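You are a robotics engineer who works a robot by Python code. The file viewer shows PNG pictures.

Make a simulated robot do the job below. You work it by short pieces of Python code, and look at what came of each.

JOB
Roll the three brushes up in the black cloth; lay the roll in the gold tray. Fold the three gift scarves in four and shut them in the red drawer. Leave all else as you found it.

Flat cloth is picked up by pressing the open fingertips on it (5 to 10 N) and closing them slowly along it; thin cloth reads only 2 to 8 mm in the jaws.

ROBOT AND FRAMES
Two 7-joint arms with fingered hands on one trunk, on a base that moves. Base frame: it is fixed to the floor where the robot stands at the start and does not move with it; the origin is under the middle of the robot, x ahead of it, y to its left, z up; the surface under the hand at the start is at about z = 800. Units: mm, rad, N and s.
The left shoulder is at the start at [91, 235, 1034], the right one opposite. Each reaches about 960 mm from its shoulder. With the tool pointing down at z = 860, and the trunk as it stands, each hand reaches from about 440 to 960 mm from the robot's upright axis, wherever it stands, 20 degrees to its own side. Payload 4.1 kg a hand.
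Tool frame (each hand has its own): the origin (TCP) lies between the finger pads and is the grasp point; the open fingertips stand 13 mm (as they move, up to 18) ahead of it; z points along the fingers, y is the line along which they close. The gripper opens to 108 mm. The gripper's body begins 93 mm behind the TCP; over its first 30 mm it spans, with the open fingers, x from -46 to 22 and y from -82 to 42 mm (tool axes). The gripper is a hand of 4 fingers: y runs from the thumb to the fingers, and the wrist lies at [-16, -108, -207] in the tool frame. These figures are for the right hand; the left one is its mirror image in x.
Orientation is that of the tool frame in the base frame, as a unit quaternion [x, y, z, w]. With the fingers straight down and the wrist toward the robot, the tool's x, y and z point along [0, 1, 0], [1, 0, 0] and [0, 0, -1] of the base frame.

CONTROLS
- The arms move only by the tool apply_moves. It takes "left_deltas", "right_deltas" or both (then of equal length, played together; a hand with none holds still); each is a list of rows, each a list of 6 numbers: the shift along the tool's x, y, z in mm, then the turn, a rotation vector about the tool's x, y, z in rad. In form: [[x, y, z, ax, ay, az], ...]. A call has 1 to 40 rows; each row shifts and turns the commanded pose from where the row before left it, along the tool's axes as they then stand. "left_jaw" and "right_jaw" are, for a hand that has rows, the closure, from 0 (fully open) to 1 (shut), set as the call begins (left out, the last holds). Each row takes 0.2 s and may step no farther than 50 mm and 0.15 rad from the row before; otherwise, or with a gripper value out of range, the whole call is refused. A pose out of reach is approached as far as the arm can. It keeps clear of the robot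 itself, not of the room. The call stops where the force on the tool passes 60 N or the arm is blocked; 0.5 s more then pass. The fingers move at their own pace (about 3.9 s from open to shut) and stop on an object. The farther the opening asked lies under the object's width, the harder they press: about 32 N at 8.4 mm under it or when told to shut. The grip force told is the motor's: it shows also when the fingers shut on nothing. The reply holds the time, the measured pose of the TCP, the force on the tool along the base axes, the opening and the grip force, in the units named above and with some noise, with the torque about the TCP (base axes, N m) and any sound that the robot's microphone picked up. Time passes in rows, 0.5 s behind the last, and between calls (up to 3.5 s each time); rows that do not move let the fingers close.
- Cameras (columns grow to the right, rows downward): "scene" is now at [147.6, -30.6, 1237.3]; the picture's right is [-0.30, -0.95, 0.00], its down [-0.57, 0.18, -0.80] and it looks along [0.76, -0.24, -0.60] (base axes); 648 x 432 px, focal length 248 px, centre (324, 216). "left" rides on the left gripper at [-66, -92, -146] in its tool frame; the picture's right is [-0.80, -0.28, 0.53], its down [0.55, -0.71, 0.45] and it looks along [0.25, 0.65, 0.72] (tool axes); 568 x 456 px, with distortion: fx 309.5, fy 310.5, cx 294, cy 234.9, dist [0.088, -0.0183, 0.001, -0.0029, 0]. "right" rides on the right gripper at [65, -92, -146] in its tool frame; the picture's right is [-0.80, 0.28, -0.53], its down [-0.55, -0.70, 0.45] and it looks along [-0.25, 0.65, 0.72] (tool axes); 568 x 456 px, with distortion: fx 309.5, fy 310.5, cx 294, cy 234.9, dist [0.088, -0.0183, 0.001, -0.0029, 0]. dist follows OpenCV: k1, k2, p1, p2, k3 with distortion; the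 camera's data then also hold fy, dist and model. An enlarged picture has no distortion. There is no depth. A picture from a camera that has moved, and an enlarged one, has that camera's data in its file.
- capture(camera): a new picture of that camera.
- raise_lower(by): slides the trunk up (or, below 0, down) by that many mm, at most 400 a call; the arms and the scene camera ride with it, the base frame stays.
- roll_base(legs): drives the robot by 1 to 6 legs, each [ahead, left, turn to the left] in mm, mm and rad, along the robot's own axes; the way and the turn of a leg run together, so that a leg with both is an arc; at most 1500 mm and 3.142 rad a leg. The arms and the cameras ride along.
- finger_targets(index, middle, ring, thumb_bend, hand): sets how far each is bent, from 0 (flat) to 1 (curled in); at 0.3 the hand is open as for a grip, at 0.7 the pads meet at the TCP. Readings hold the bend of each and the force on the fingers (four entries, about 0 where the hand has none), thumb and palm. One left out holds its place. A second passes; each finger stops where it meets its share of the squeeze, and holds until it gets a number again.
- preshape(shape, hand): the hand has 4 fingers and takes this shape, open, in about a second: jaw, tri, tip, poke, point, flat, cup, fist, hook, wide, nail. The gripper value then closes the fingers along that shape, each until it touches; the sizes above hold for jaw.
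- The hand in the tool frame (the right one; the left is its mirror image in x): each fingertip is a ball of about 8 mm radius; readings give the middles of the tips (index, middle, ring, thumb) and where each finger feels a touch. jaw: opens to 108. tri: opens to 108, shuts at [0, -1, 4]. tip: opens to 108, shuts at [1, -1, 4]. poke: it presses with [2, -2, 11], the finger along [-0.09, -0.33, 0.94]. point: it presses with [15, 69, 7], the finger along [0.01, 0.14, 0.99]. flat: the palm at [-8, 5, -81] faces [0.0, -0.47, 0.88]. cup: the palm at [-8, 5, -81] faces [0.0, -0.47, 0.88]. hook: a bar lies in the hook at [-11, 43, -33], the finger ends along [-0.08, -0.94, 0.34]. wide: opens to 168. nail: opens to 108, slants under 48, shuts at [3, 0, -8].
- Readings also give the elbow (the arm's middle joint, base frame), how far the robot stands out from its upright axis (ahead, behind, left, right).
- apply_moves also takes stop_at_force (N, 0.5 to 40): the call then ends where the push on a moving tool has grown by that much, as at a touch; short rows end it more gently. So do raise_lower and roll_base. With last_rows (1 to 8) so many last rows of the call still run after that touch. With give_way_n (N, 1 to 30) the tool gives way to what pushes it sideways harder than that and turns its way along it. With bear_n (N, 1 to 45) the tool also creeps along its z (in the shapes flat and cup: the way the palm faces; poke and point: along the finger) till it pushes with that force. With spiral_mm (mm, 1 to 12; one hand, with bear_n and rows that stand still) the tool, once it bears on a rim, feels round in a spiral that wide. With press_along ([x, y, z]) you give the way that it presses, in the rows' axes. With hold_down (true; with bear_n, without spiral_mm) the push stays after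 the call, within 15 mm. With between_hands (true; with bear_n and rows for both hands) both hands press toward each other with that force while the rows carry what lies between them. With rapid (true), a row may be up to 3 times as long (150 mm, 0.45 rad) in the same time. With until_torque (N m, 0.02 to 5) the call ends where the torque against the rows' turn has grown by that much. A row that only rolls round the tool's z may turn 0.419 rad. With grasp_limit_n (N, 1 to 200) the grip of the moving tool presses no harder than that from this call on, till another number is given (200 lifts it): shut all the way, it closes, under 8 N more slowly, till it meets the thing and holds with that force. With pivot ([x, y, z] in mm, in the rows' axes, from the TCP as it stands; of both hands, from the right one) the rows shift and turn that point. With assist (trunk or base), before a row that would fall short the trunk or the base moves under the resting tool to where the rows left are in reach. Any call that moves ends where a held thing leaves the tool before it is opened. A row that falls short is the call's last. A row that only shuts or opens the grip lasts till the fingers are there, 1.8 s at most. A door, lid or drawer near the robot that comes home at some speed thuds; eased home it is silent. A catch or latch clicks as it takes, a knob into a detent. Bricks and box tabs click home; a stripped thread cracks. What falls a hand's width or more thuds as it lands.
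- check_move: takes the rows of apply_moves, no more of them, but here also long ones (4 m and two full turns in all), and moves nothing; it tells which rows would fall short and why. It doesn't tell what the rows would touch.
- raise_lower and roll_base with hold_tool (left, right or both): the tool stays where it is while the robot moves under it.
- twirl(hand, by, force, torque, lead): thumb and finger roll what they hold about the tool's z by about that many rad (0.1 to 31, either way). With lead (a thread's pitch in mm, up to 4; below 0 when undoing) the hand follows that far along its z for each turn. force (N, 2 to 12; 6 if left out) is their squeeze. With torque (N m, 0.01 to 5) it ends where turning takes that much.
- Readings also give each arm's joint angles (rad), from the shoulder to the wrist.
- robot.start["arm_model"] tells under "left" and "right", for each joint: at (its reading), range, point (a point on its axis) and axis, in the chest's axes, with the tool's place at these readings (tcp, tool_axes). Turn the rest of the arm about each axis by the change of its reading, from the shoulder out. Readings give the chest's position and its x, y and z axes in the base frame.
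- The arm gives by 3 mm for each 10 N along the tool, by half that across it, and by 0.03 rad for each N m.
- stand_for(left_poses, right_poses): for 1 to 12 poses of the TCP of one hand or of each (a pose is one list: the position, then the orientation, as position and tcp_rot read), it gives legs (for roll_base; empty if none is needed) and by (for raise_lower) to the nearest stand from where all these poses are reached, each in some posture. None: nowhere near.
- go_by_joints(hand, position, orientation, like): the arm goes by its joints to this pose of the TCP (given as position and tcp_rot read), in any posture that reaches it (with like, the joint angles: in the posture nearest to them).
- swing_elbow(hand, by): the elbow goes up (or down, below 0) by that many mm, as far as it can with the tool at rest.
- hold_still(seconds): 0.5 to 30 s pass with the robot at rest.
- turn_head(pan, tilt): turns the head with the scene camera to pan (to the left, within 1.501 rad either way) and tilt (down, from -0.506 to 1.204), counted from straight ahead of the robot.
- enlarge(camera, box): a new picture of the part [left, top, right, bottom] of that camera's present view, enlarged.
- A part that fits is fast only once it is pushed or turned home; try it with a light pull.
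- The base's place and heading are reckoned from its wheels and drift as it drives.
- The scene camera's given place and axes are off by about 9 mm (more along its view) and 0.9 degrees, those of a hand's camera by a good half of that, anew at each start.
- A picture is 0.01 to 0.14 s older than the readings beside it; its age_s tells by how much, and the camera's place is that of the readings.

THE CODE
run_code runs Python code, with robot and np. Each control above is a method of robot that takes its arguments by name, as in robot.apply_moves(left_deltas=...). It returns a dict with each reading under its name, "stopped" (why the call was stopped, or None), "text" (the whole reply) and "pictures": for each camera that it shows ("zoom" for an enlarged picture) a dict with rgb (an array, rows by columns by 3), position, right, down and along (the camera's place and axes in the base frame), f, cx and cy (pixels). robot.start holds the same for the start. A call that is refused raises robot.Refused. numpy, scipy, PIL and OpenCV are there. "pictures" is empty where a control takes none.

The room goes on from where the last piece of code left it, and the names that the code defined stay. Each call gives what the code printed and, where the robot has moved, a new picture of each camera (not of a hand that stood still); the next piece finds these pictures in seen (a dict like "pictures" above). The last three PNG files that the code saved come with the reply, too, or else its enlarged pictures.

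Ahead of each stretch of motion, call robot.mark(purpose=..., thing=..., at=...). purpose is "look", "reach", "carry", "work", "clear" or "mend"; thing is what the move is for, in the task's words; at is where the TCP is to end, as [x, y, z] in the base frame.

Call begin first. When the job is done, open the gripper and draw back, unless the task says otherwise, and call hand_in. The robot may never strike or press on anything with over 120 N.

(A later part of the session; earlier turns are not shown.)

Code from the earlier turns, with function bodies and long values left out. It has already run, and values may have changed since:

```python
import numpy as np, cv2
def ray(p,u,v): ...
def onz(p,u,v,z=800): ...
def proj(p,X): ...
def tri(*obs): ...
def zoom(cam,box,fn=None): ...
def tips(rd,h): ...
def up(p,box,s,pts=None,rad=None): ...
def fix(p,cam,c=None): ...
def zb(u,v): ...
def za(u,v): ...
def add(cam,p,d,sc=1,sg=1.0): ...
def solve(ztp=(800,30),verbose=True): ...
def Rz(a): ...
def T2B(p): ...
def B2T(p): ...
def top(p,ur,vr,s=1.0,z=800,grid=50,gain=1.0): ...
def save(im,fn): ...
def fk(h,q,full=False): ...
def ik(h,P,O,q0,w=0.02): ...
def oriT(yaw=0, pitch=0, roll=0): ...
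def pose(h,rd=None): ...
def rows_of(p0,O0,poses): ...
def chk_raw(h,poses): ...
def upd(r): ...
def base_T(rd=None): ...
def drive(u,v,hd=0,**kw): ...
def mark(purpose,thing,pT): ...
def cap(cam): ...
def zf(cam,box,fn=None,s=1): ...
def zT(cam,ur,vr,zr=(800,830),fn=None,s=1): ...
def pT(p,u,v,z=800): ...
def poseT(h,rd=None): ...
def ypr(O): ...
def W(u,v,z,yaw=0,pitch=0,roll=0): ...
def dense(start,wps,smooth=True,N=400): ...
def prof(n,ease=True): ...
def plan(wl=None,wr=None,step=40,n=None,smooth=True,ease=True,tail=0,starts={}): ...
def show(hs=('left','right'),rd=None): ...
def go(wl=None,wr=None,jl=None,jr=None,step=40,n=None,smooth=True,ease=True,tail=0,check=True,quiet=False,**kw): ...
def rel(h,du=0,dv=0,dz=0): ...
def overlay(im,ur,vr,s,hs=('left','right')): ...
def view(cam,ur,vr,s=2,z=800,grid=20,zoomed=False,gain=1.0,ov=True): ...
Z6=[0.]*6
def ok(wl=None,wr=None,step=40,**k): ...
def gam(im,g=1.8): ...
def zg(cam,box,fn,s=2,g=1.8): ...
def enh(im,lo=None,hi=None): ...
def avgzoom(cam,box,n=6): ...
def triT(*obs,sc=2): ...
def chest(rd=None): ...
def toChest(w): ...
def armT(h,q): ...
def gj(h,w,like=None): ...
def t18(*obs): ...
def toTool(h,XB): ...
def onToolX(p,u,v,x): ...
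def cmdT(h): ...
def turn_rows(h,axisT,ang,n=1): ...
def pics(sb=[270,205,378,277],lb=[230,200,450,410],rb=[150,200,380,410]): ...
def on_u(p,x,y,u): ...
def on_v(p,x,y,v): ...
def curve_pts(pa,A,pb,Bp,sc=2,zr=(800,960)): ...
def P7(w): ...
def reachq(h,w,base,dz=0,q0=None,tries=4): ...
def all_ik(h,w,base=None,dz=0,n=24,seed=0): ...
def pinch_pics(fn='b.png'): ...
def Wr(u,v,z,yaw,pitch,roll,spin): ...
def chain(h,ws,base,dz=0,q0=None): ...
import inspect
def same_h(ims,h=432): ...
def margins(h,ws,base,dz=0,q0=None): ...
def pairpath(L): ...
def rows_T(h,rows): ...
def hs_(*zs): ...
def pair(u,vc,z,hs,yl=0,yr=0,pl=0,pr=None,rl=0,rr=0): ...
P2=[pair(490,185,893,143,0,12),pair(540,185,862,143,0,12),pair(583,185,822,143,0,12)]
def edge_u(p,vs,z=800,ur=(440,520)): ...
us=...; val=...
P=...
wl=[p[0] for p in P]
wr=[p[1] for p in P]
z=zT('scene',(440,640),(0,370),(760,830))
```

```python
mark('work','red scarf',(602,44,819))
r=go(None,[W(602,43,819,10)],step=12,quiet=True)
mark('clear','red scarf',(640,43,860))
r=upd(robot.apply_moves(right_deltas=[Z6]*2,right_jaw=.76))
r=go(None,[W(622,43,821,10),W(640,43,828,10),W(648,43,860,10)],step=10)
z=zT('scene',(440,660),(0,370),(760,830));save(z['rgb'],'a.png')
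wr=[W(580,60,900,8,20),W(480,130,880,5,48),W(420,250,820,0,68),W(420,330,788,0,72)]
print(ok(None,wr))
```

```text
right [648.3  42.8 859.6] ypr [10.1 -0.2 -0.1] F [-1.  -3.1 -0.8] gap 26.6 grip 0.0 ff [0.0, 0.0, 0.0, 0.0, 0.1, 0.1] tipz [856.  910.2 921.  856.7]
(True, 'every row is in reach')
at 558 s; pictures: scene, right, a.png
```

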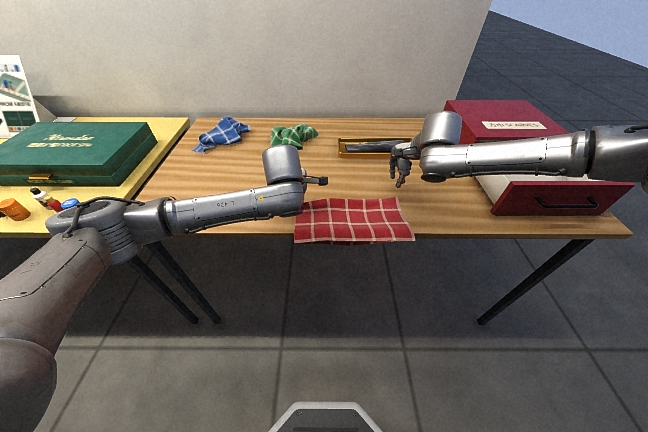

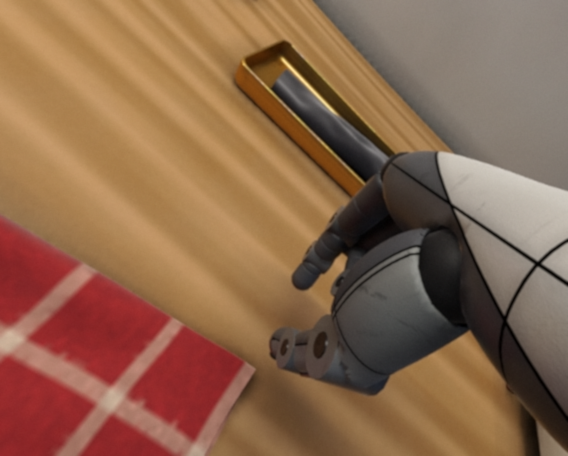

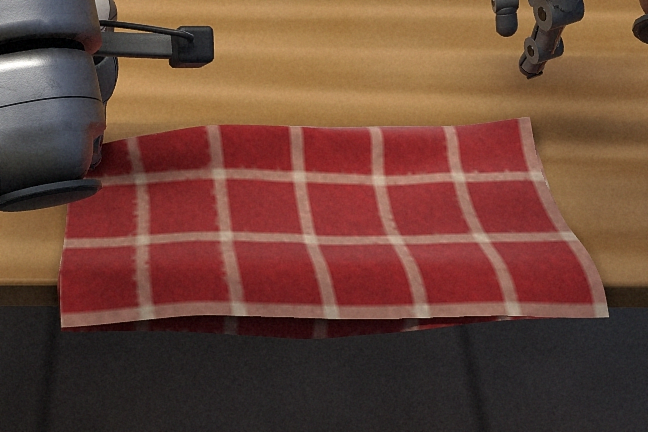

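```python
mark('reach','red scarf',(468,330,803))
r=go(None,wr,jr=.58,step=40)
z1=zT('scene',(430,520),(290,370),(750,830));z2=zT('right',(430,500),(290,370),(750,830))
save(hs_(z1,z2),'a.png')
save(view('scene',(420,660),(-10,390),s=2.5,zoomed=True),'b.png')
print(np.round(B2T(tips(r,'right')),1))
```

```text
right [419.6 331.5 788. ] ypr [-0.2 71.9  0.2] F [-3.2 -2.9  1.8] gap 43.3 grip 0.0 ff [0.1, 0.0, 0.1, 0.0, 0.0, 0.0] tipz [815.1 800.3 799.2 757.4]
[[432.9 331.1 815.1]
 [370.4 322.7 800.3]
 [358.8 304.2 799.2]
 [413.  329.1 757.4]]
at 562 s; pictures: scene, right, a.png, b.png
```

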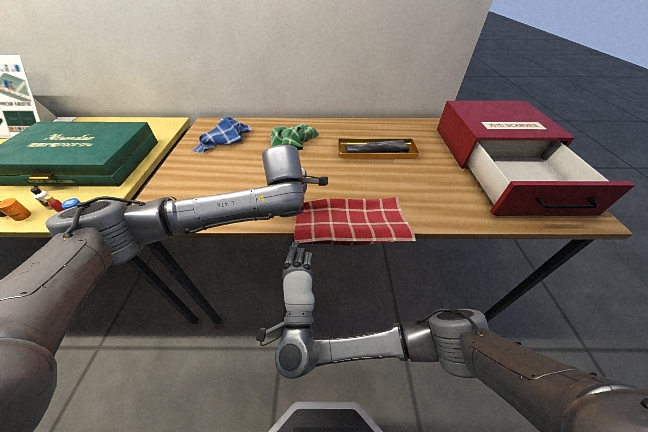

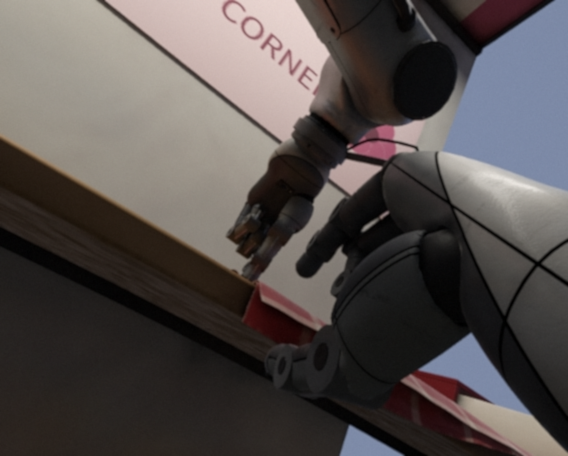

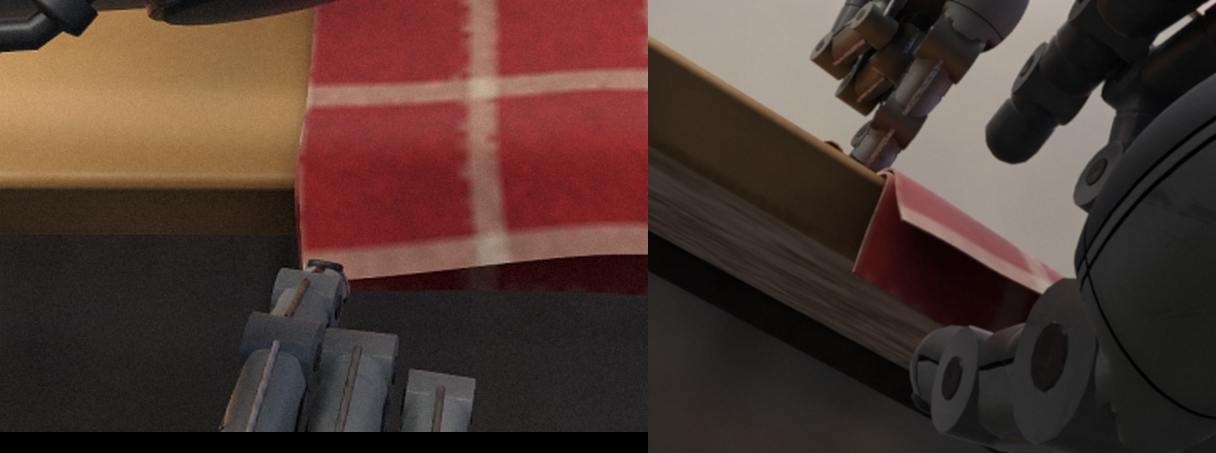

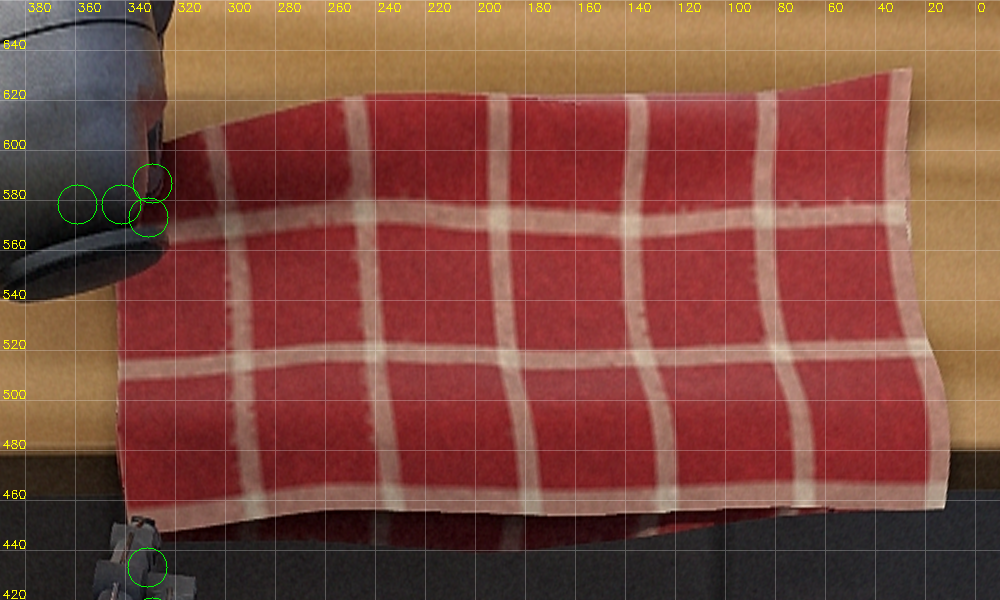

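```python
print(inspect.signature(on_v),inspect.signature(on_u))
print('top corner',triT((z1,307,282),(z2,253,221),sc=1))
for v in (336,340,344):
    print(v,'low',on_v(z2,205,270,v),'top',on_v(z2,253,221,v),'edge',on_v(z2,238,174,v))
for u in (455,460,465,470,475): print(u,on_u(z1,600,294,u),on_u(z2,372,331,u))
```

```text
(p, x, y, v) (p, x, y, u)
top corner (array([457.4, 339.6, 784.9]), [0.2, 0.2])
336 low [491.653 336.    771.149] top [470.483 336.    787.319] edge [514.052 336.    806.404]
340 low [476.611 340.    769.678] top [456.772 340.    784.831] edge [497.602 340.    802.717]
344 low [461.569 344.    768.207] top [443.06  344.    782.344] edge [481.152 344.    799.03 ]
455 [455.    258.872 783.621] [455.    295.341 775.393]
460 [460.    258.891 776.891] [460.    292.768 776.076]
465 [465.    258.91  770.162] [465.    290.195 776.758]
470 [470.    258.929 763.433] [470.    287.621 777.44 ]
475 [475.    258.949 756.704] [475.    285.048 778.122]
at 562 s; pictures: none, as the robot has not moved
```

```python
r=go(None,[W(455,327,788,0,72),W(481,327,790.5,0,72)],step=15,smooth=False)
a=zf('right',[150,200,400,400])
r=go(None,[W(477,327,799,0,72),W(476.5,327,812,0,72)],step=8,smooth=False)
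b_=zf('right',[150,200,400,400])
save(hs_(a,b_),'a.png')
```

```text
right [480.9 326.7 791. ] ypr [-0.5 72.   0.4] F [-3.6 -2.2  1.5] gap 43.3 grip 0.0 ff [0.1, 0.0, 0.0, 0.0, 0.0, 0.0] tipz [818.1 803.2 802.1 760.4]
right [476.7 326.2 812.4] ypr [-0.2 71.9  0.2] F [-1.  -2.3  1.3] gap 43.3 grip 0.0 ff [0.0, 0.0, 0.0, 0.0, 0.0, 0.0] tipz [839.5 824.7 823.6 781.8]
at 566 s; pictures: scene, right, a.png
```

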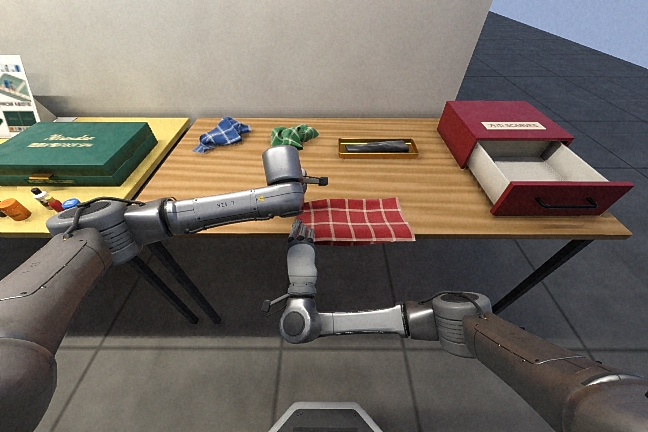

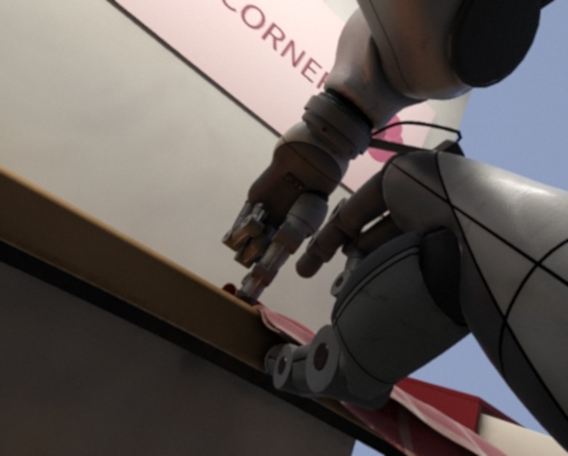

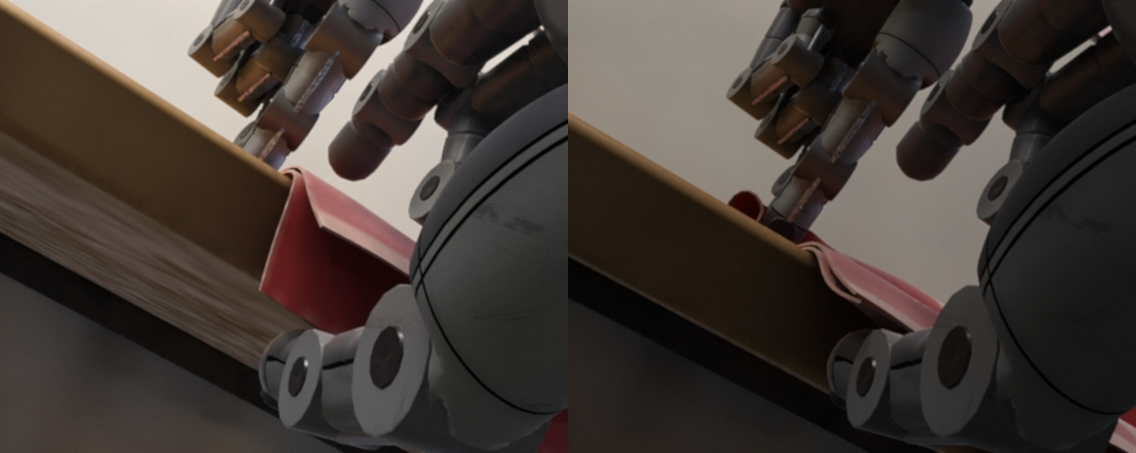

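```python
z1=zT('scene',(430,560),(280,380),(770,840));z2=zf('right',[220,260,360,390]);z3=cap('left')
save(hs_(z1,z2,z3),'a.png')
print(np.round(B2T(tips(r,'right')),1))
for v in (326,330,335,340): print(on_v(b_,282,300,v))
```

```text
[[489.9 325.9 839.5]
 [427.4 317.4 824.7]
 [415.8 298.9 823.6]
 [470.  323.9 781.8]]
[489.27 326.   794.15]
[478.762 330.    792.871]
[465.627 335.    791.272]
[452.491 340.    789.673]
at 566 s; pictures: a.png
```

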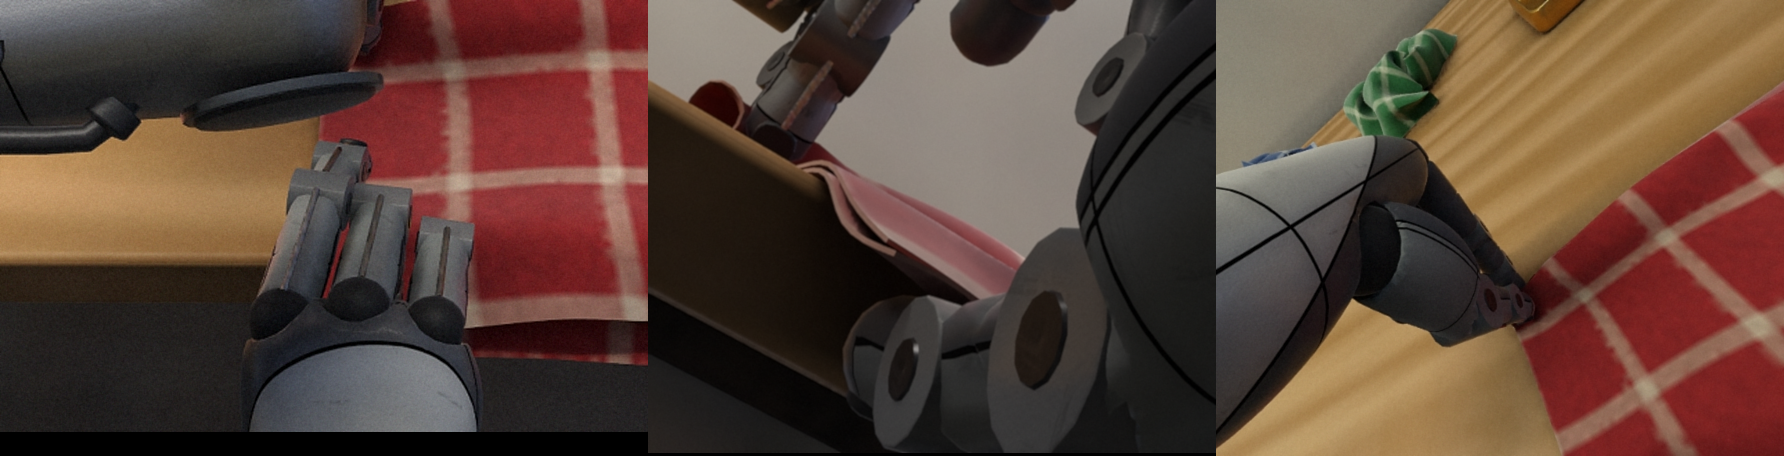

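```python
r=go(None,[W(468.5,327,804,0,72)],jr=1,n=7,ease=False,tail=4,grasp_limit_n=25)
z1=zT('scene',(430,560),(280,380),(770,840));z2=zf('right',[200,230,380,400])
save(hs_(z1,z2),'a.png')
print(np.round(B2T(tips(r,'right')),1))
```

```text
right [469.  326.7 805.4] ypr [ 1.  72.6 -1.2] F [-2.3 -0.9  4.8] gap 0.0 grip 24.9 ff [0.0, 0.0, 0.0, 0.0, 0.1, 0.0] tipz [810.1 818.3 816.4 797.5]
[[475.5 327.5 810.1]
 [414.7 317.6 818.3]
 [406.1 300.  816.4]
 [471.  328.1 797.5]]
at 568 s; pictures: scene, right, a.png
```

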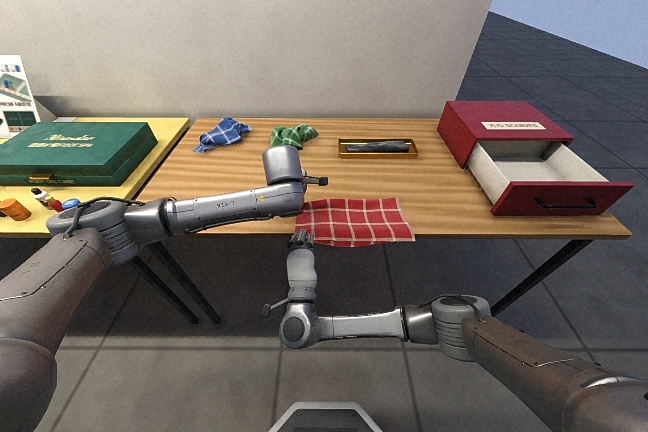

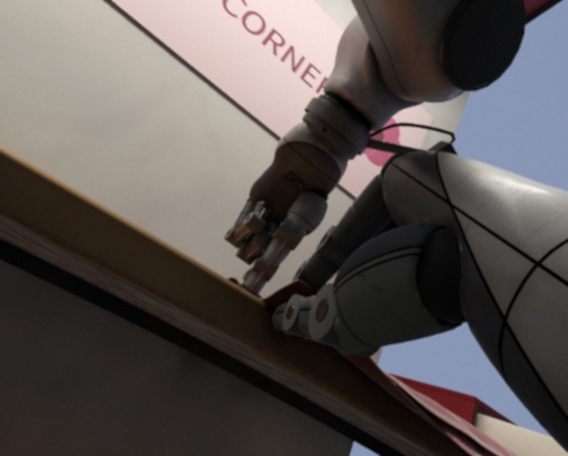

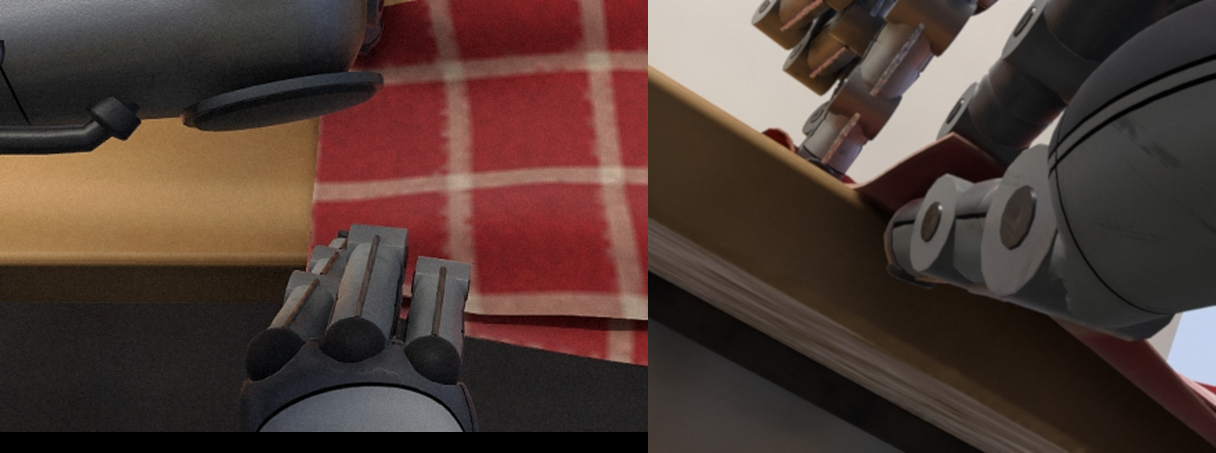

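```python
mark('work','red scarf',(472,32,822))
arc=[(314,848,12,3),(268,903,32,8),(185,932,55,14),(110,908,76,20),(62,866,92,24)]
wr=[Wr(470,v,z,0,72,0,sp) for v,z,sp,rl in arc]
wl=[W(581,v+3,z+10,0,0,rl) for v,z,sp,rl in arc]
fin_r=[Wr(472,32,822,0,72,0,100)];fin_l=[W(584,40,826,0,0,26)]
print(ok(wl+fin_l,wr+fin_r,step=25))
a=plan(wl,wr,25,None,True,True,0)
A=rows_T('left',a['left_deltas']);B=rows_T('right',a['right_deltas'])
print(np.round(np.c_[A[:,1:],B[:,1:],np.linalg.norm(A-B,axis=1)]))
```

```text
(False, "left hand would fall short: row 22, 23, 24, 25 (row 22: the arm would meet the robot's body; short by 12.0 mm and 0.0 rad; no clear posture reaches the last pose from here; it does with the base 100.0")
[[330. 827. 326. 810. 114.]
 [327. 835. 324. 818. 113.]
 [323. 847. 321. 830. 113.]
 [315. 862. 315. 846. 112.]
 [306. 877. 308. 860. 112.]
 [295. 890. 298. 874. 112.]
 [284. 903. 287. 887. 112.]
 [270. 913. 274. 899. 112.]
 [255. 922. 261. 907. 112.]
 [240. 929. 246. 915. 112.]
 [224. 935. 229. 923. 112.]
 [207. 940. 211. 928. 112.]
 [190. 942. 193. 932. 112.]
 [173. 941. 176. 932. 111.]
 [156. 937. 159. 928. 111.]
 [140. 931. 143. 923. 111.]
 [125. 924. 126. 916. 111.]
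 [109. 916. 111. 908. 111.]
 [ 95. 906.  96. 899. 111.]
 [ 82. 895.  82. 887. 111.]
 [ 73. 886.  72. 877. 111.]
 [ 68. 879.  65. 870. 111.]
 [ 65. 876.  62. 866. 111.]]
at 568 s; pictures: scene
```

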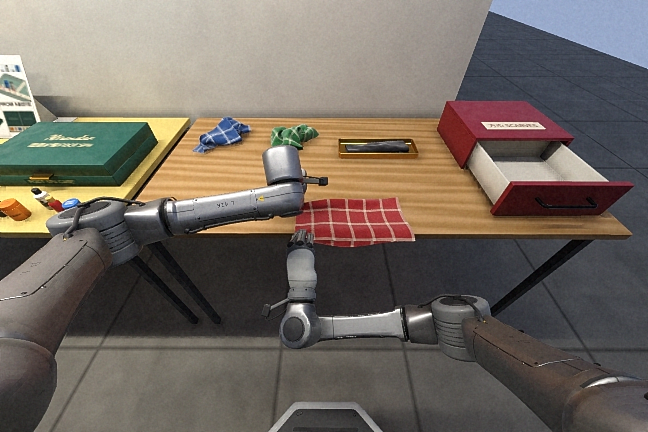

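```python
for yw,rl in ((0,0),(0,10),(0,15),(-15,15),(-25,20),(-30,25)):
    wl=[W(581,v+3,z+10,yw*sp/100,0,rl*sp/100) for v,z,sp,_ in arc];fin_l=[W(584,38,826,yw,0,rl)]
    print(yw,rl,ok(wl+fin_l,wr+fin_r,step=25))
```

```text
0 0 (True, 'every row is in reach')
0 10 (True, 'every row is in reach')
0 15 (True, 'every row is in reach')
-15 15 (True, 'every row is in reach')
-25 20 (True, 'every row is in reach')
-30 25 (True, 'every row is in reach')
at 568 s; pictures: scene
```

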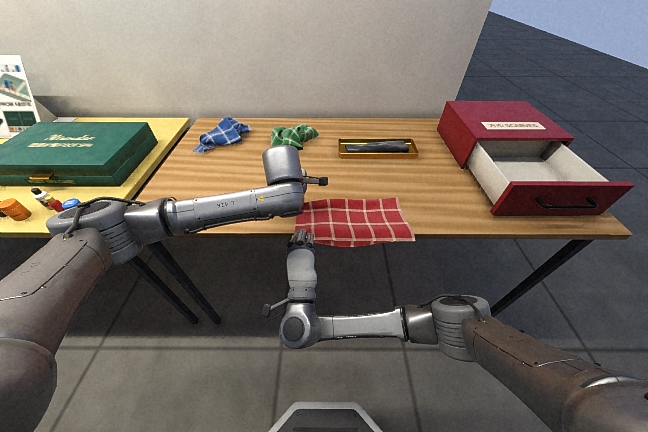

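```python
wl=[W(581,v+3,z+10,0,0,15*sp/100) for v,z,sp,_ in arc]
r=go(wl,wr,step=25,tail=1)
z1=zT('scene',(440,650),(-20,230),(780,900));save(z1['rgb'],'a.png')
pinch_pics('b.png')
```

```text
left [580.5  64.1 875.5] ypr [-0.4 -0.2 13.8] F [ 0.7 -0.2  1.7] gap 0.0 grip 25.2 ff [0.1, 0.0, 0.0, 0.0, 0.0, 0.0] tipz [870.2 939.6 951.1 871.5]
right [471.8  62.8 863.5] ypr [-90.6  -2.2  71.6] F [-1.9 -3.3 -0.4] gap 0.0 grip 25.2 ff [0.0, 0.1, 0.0, 0.0, 0.0, 0.0] tipz [862.9 875.2 859.8 863.7]
at 574 s; pictures: scene, right, left, a.png, b.png
```

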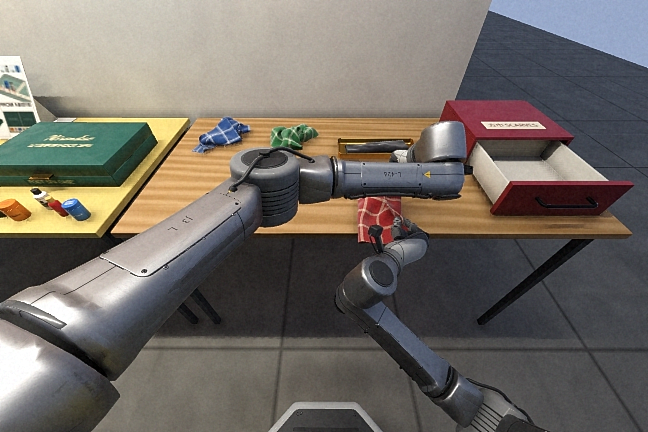

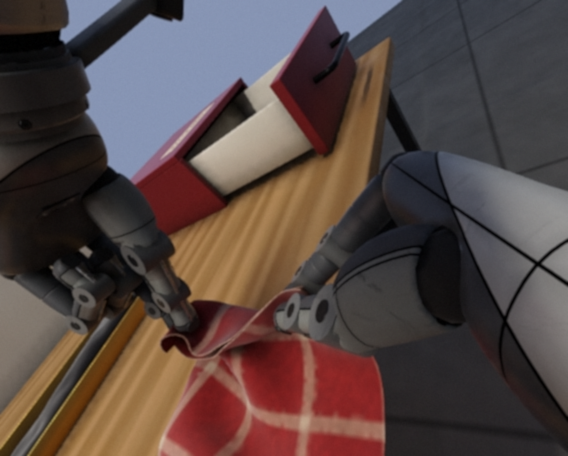

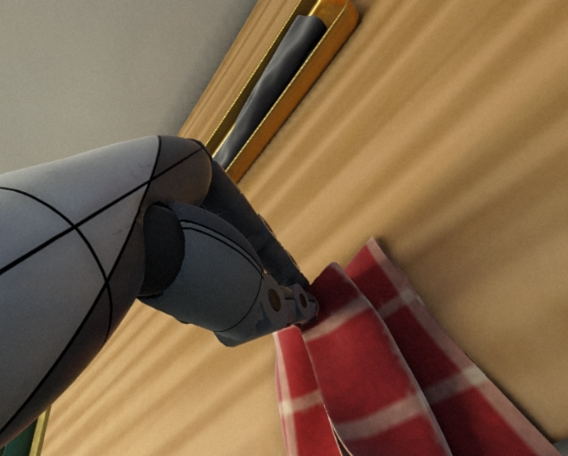

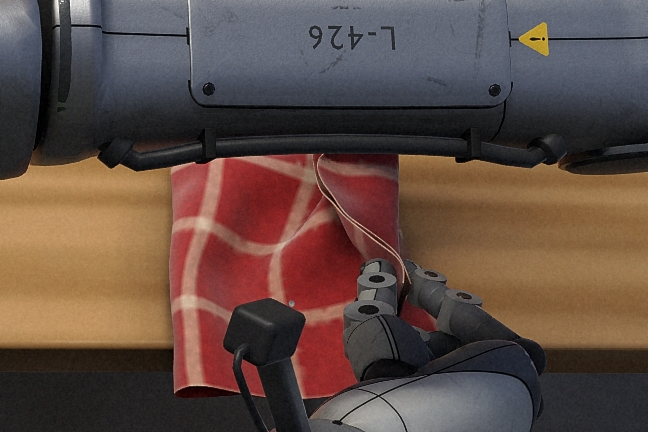

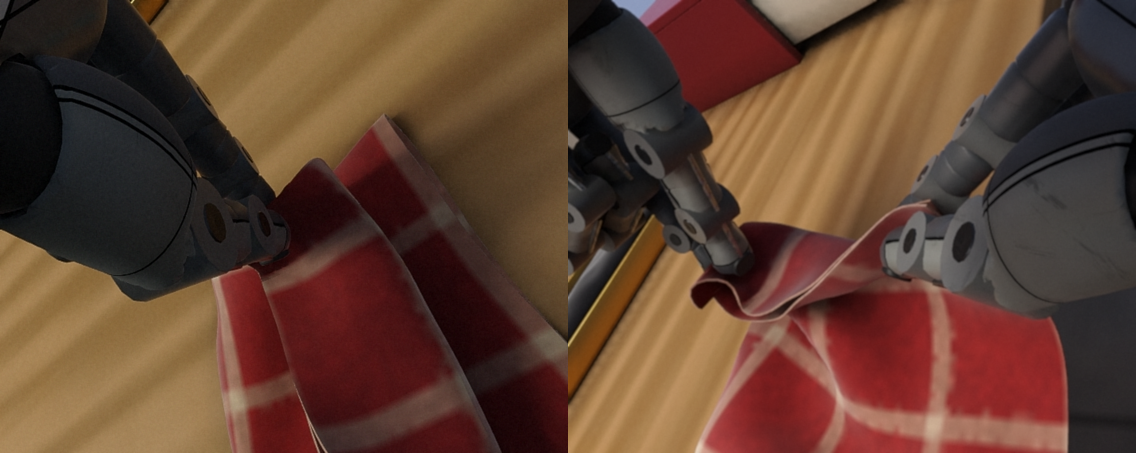

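```python
print('crease',[np.round(pT(z1,x,y,812),0) for x,y in ((172,170),(169,270),(174,350))], pT(z1,175,395,790))
print('right end',[np.round(pT(z1,x,y,805),0) for x,y in ((398,170),(403,250),(437,325))])
zl=zf('left',[180,170,450,440])
print('far corner lower',pT(zl,387,114,812),'loop',pT(zl,320,157,865))
for x,y in ((215,160),(195,260),(187,380),(300,165),(272,280)): print('stripe',np.round(pT(z1,x,y,820),0))
```

```text
crease [array([605., 156., 812.]), array([525., 164., 812.]), array([468., 166., 812.])] [455.699 164.709 790.   ]
right end [array([614.,  19., 805.]), array([548.,  30., 805.]), array([492.,  23., 805.])]
far corner lower [617.142  24.372 812.   ] loop [585.012  35.944 865.   ]
stripe [605. 131. 820.]
stripe [525. 151. 820.]
stripe [443. 163. 820.]
stripe [601.  82. 820.]
stripe [511. 111. 820.]
at 574 s; pictures: 1180_zoom.png
```

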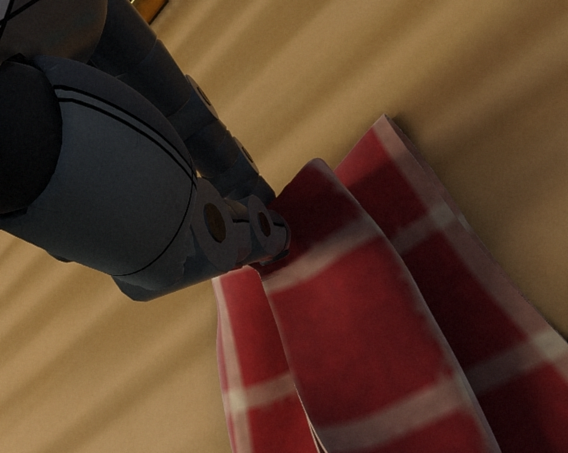

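```python
r=go([W(584,72,846,0,0,15)],[Wr(472,40,828,0,72,0,100)],step=12)
pinch_pics('a.png')
r=upd(robot.apply_moves(left_deltas=[Z6]*3,left_jaw=.78));show(['left'])
pinch_pics('b.png')
```

```text
left [583.4  71.  846. ] ypr [ 0.2  0.2 14.7] F [ 0.4 -0.8  1. ] gap 0.0 grip 24.7 ff [0.0, 0.0, 0.1, 0.0, 0.1, 0.0] tipz [840.7 910.  921.7 841.9]
right [472.5  40.1 828.1] ypr [-92.6  -9.6  71.7] F [-1.5 -0.8  1.7] gap 0.0 grip 24.4 ff [0.0, 0.1, 0.1, 0.0, 0.0, 0.0] tipz [826.6 840.  824.9 829.2]
left [583.7  71.2 846.1] ypr [ 0.3  0.3 14.7] F [ 1.2 -0.4  0.9] gap 25.7 grip 0.1 ff [0.0, 0.1, 0.0, 0.1, 0.0, 0.0] tipz [842.6 897.6 911.4 843.8]
at 578 s; pictures: scene, right, left, a.png, b.png
```

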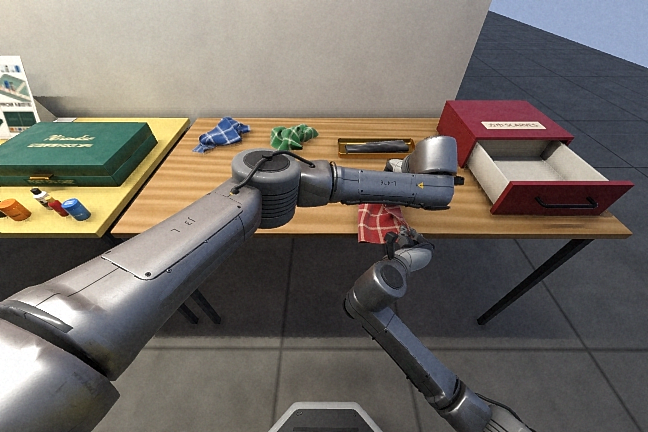

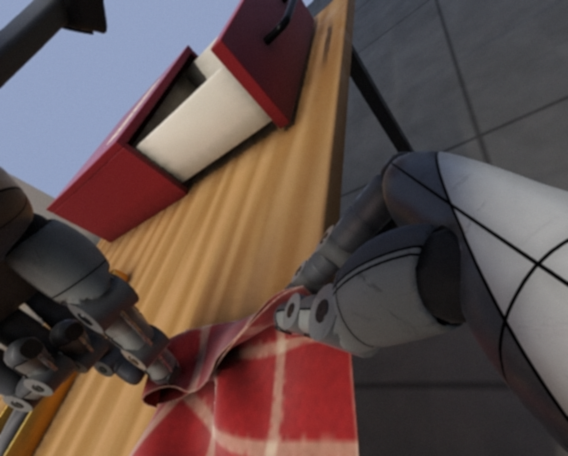

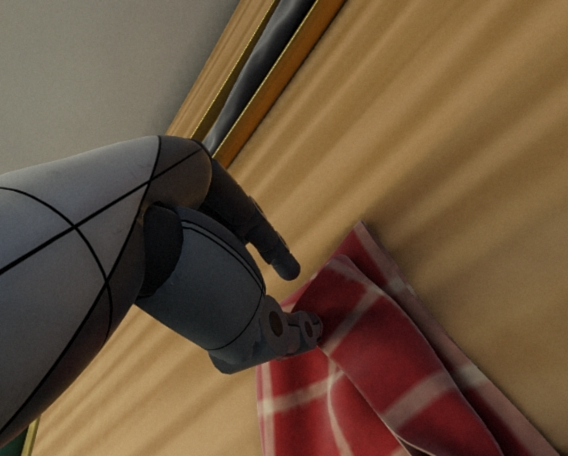

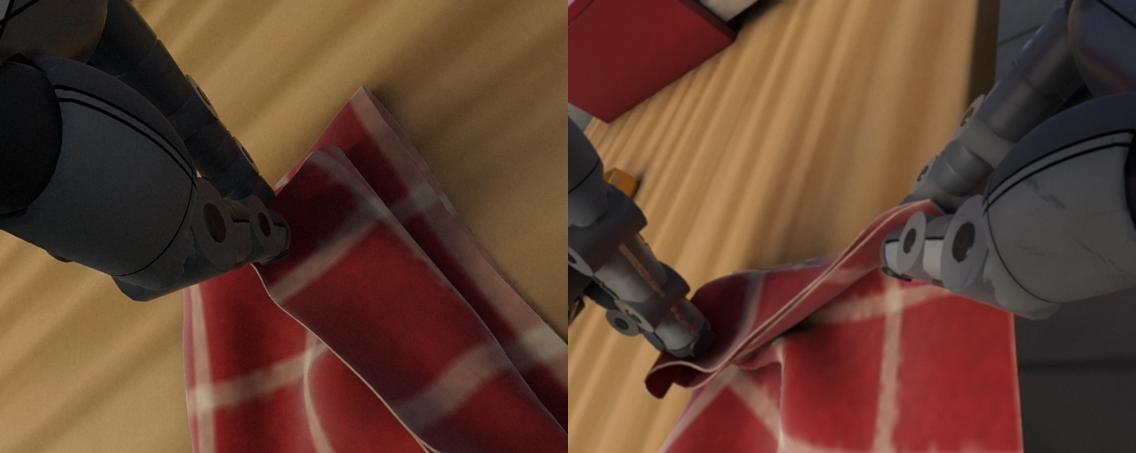

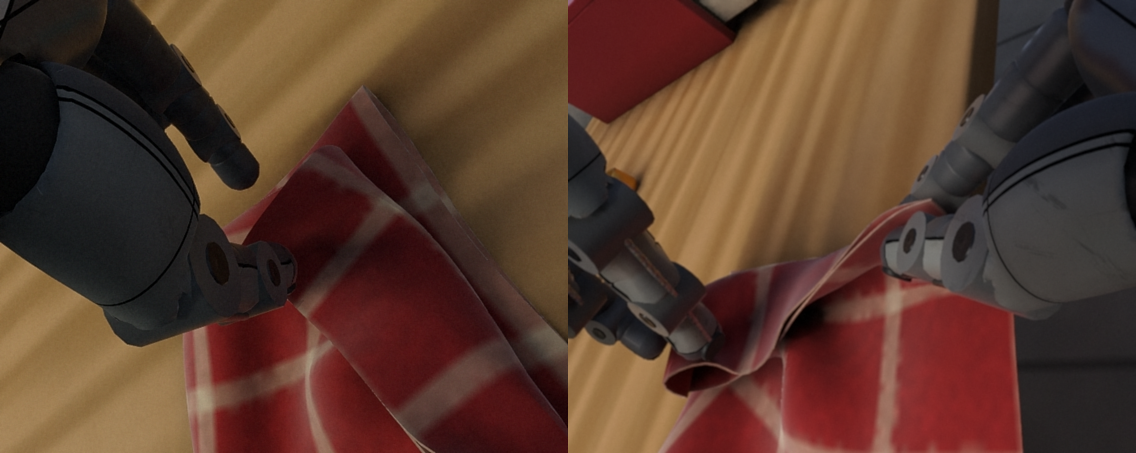

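```python
mark('work','red scarf',(575,10,832))
r=go([W(582,78,858,0,0,12),W(578,108,852,0,0,6),W(574,116,832,0,0,3)],None,step=15)
pinch_pics('b.png')
zr=zf('right',[100,280,400,456]);save(zr['rgb'],'a.png')
```

```text
left [574.5 116.3 832.4] ypr [ 0.  -0.2  3.3] F [-0.1 -0.8  1.5] gap 25.7 grip 0.0 ff [0.0, 0.0, 0.0, 0.0, 0.0, 0.1] tipz [828.5 883.7 894.5 830. ]
at 580 s; pictures: scene, left, b.png, a.png
```

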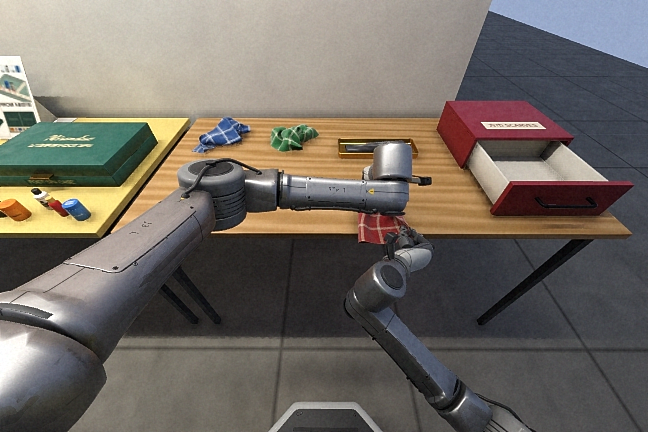

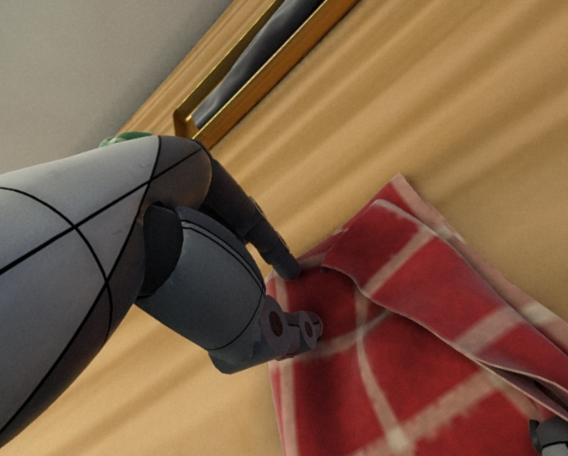

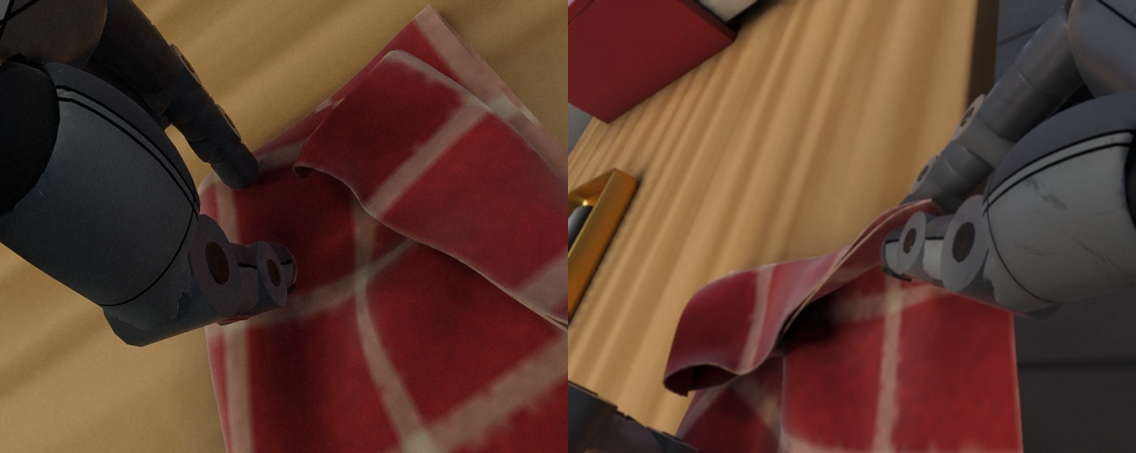

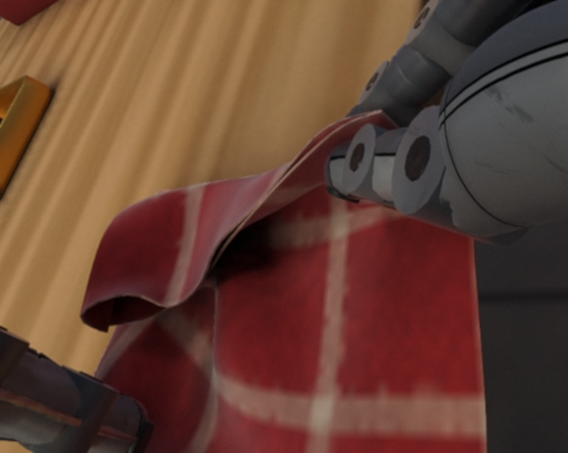

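```python
zl=zf('left',[180,170,450,440])
print(triT((zl,372,212),(zr,172,305),sc=1),triT((zl,297,170),(zr,86,320),sc=1),triT((zl,362,290),(zr,222,385),sc=1))
print(np.round(B2T(tips(r,'left')),1))
```

```text
(array([556.7,  82.7, 820.8]), [1.6, 1.6]) (array([571.8,  92.4, 841.3]), [1.4, 1.4]) (array([544.3, 102.9, 801.1]), [1.4, 1.4])
[[594.4 116.7 828.5]
 [570.7 122.7 883.7]
 [567.8 138.8 894.5]
 [553.7 117.7 830. ]]
at 580 s; pictures: 1195_zoom.png
```

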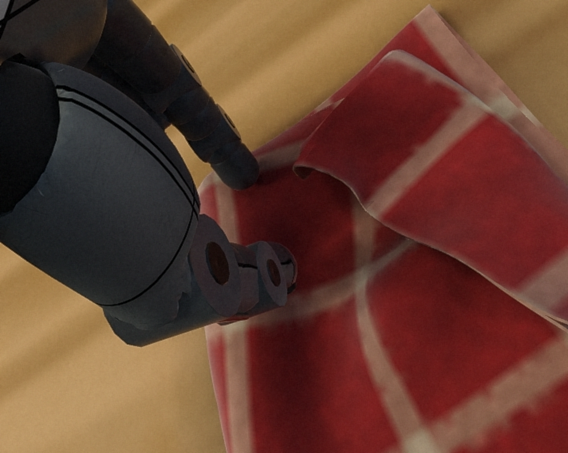

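```python
r=go([W(558,100,827,0,0,2),W(558,72,828,0,0,2),W(568,52,833,0,0,2)],None,step=12)
pinch_pics('b.png')
```

```text
left [567.4  51.8 833.3] ypr [-0.1  0.   2. ] F [ 0.8 -0.5  0.4] gap 21.1 grip 2.8 ff [0.0, 0.1, 0.0, 0.0, 0.0, 0.0] tipz [831.5 888.6 896.8 832.6]
at 582 s; pictures: scene, left, b.png
```

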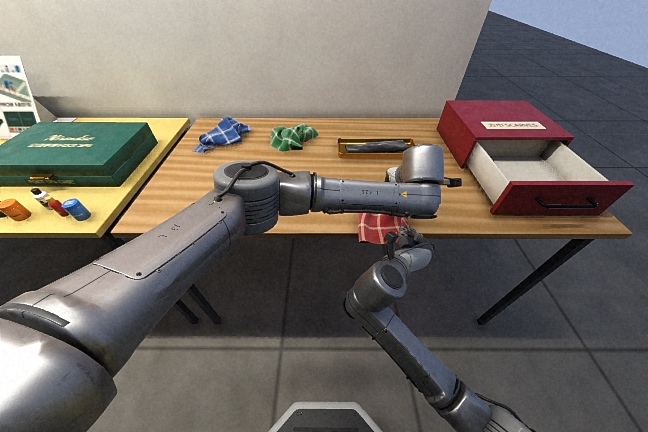

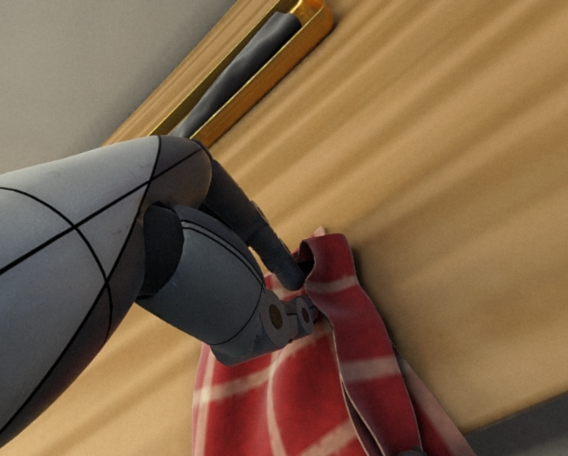

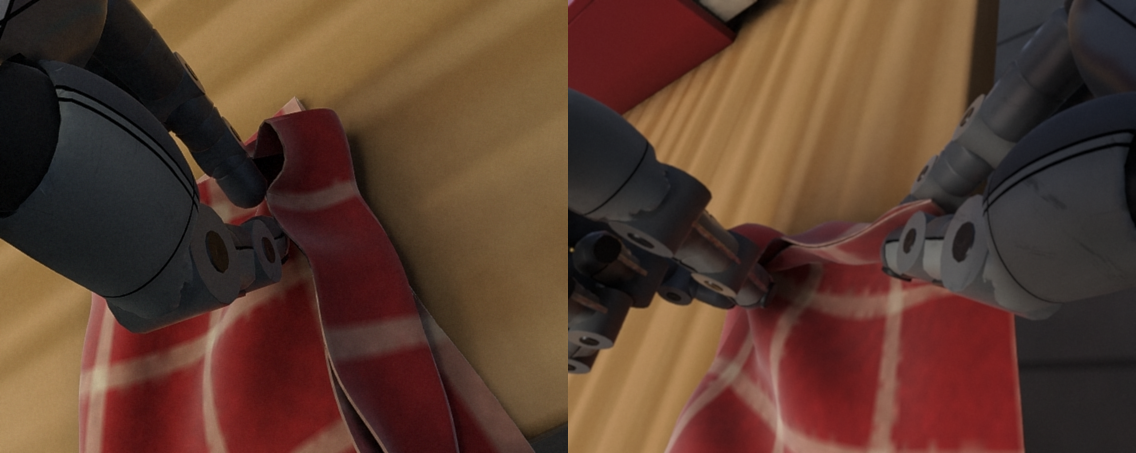

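```python
r=go([W(578,25,835,0,0,2),W(586,-8,836,0,0,2),W(586,-15,860,0,0,0)],None,step=12)
pinch_pics('b.png')
```

```text
left [586.6 -15.1 859.5] ypr [ 0.  -0.   0.2] F [ 0.2 -1.7  0.3] gap 24.2 grip 0.0 ff [0.0, 0.1, 0.1, 0.1, 0.1, 0.0] tipz [855.3 911.  919.4 856.3]
at 585 s; pictures: scene, left, b.png
```

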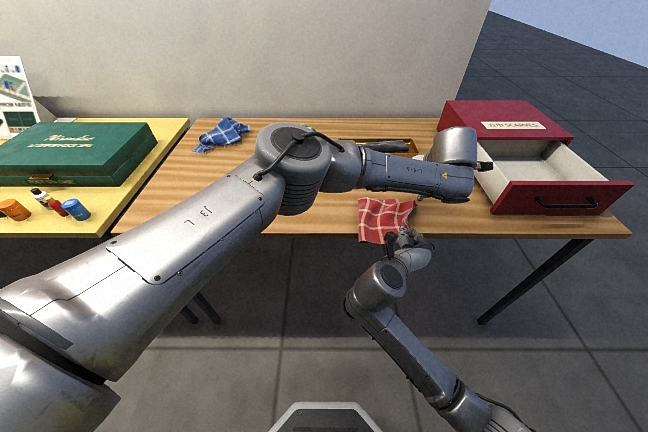

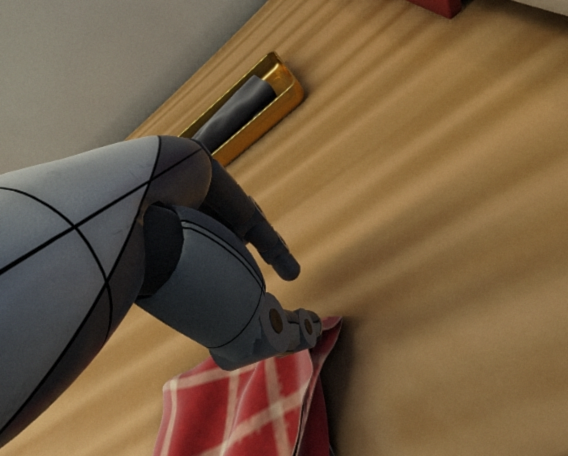

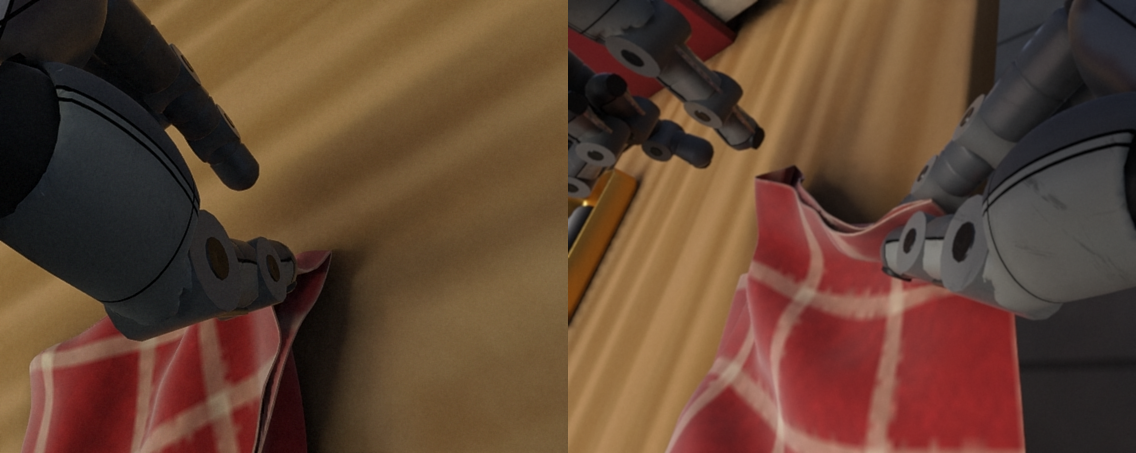

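```python
z1=zT('scene',(440,650),(-30,200),(780,850));save(z1['rgb'],'a.png')
save(view('scene',(420,660),(-40,220),s=3,zoomed=True,z=810),'b.png')
```

```text
at 585 s; pictures: a.png, b.png
```

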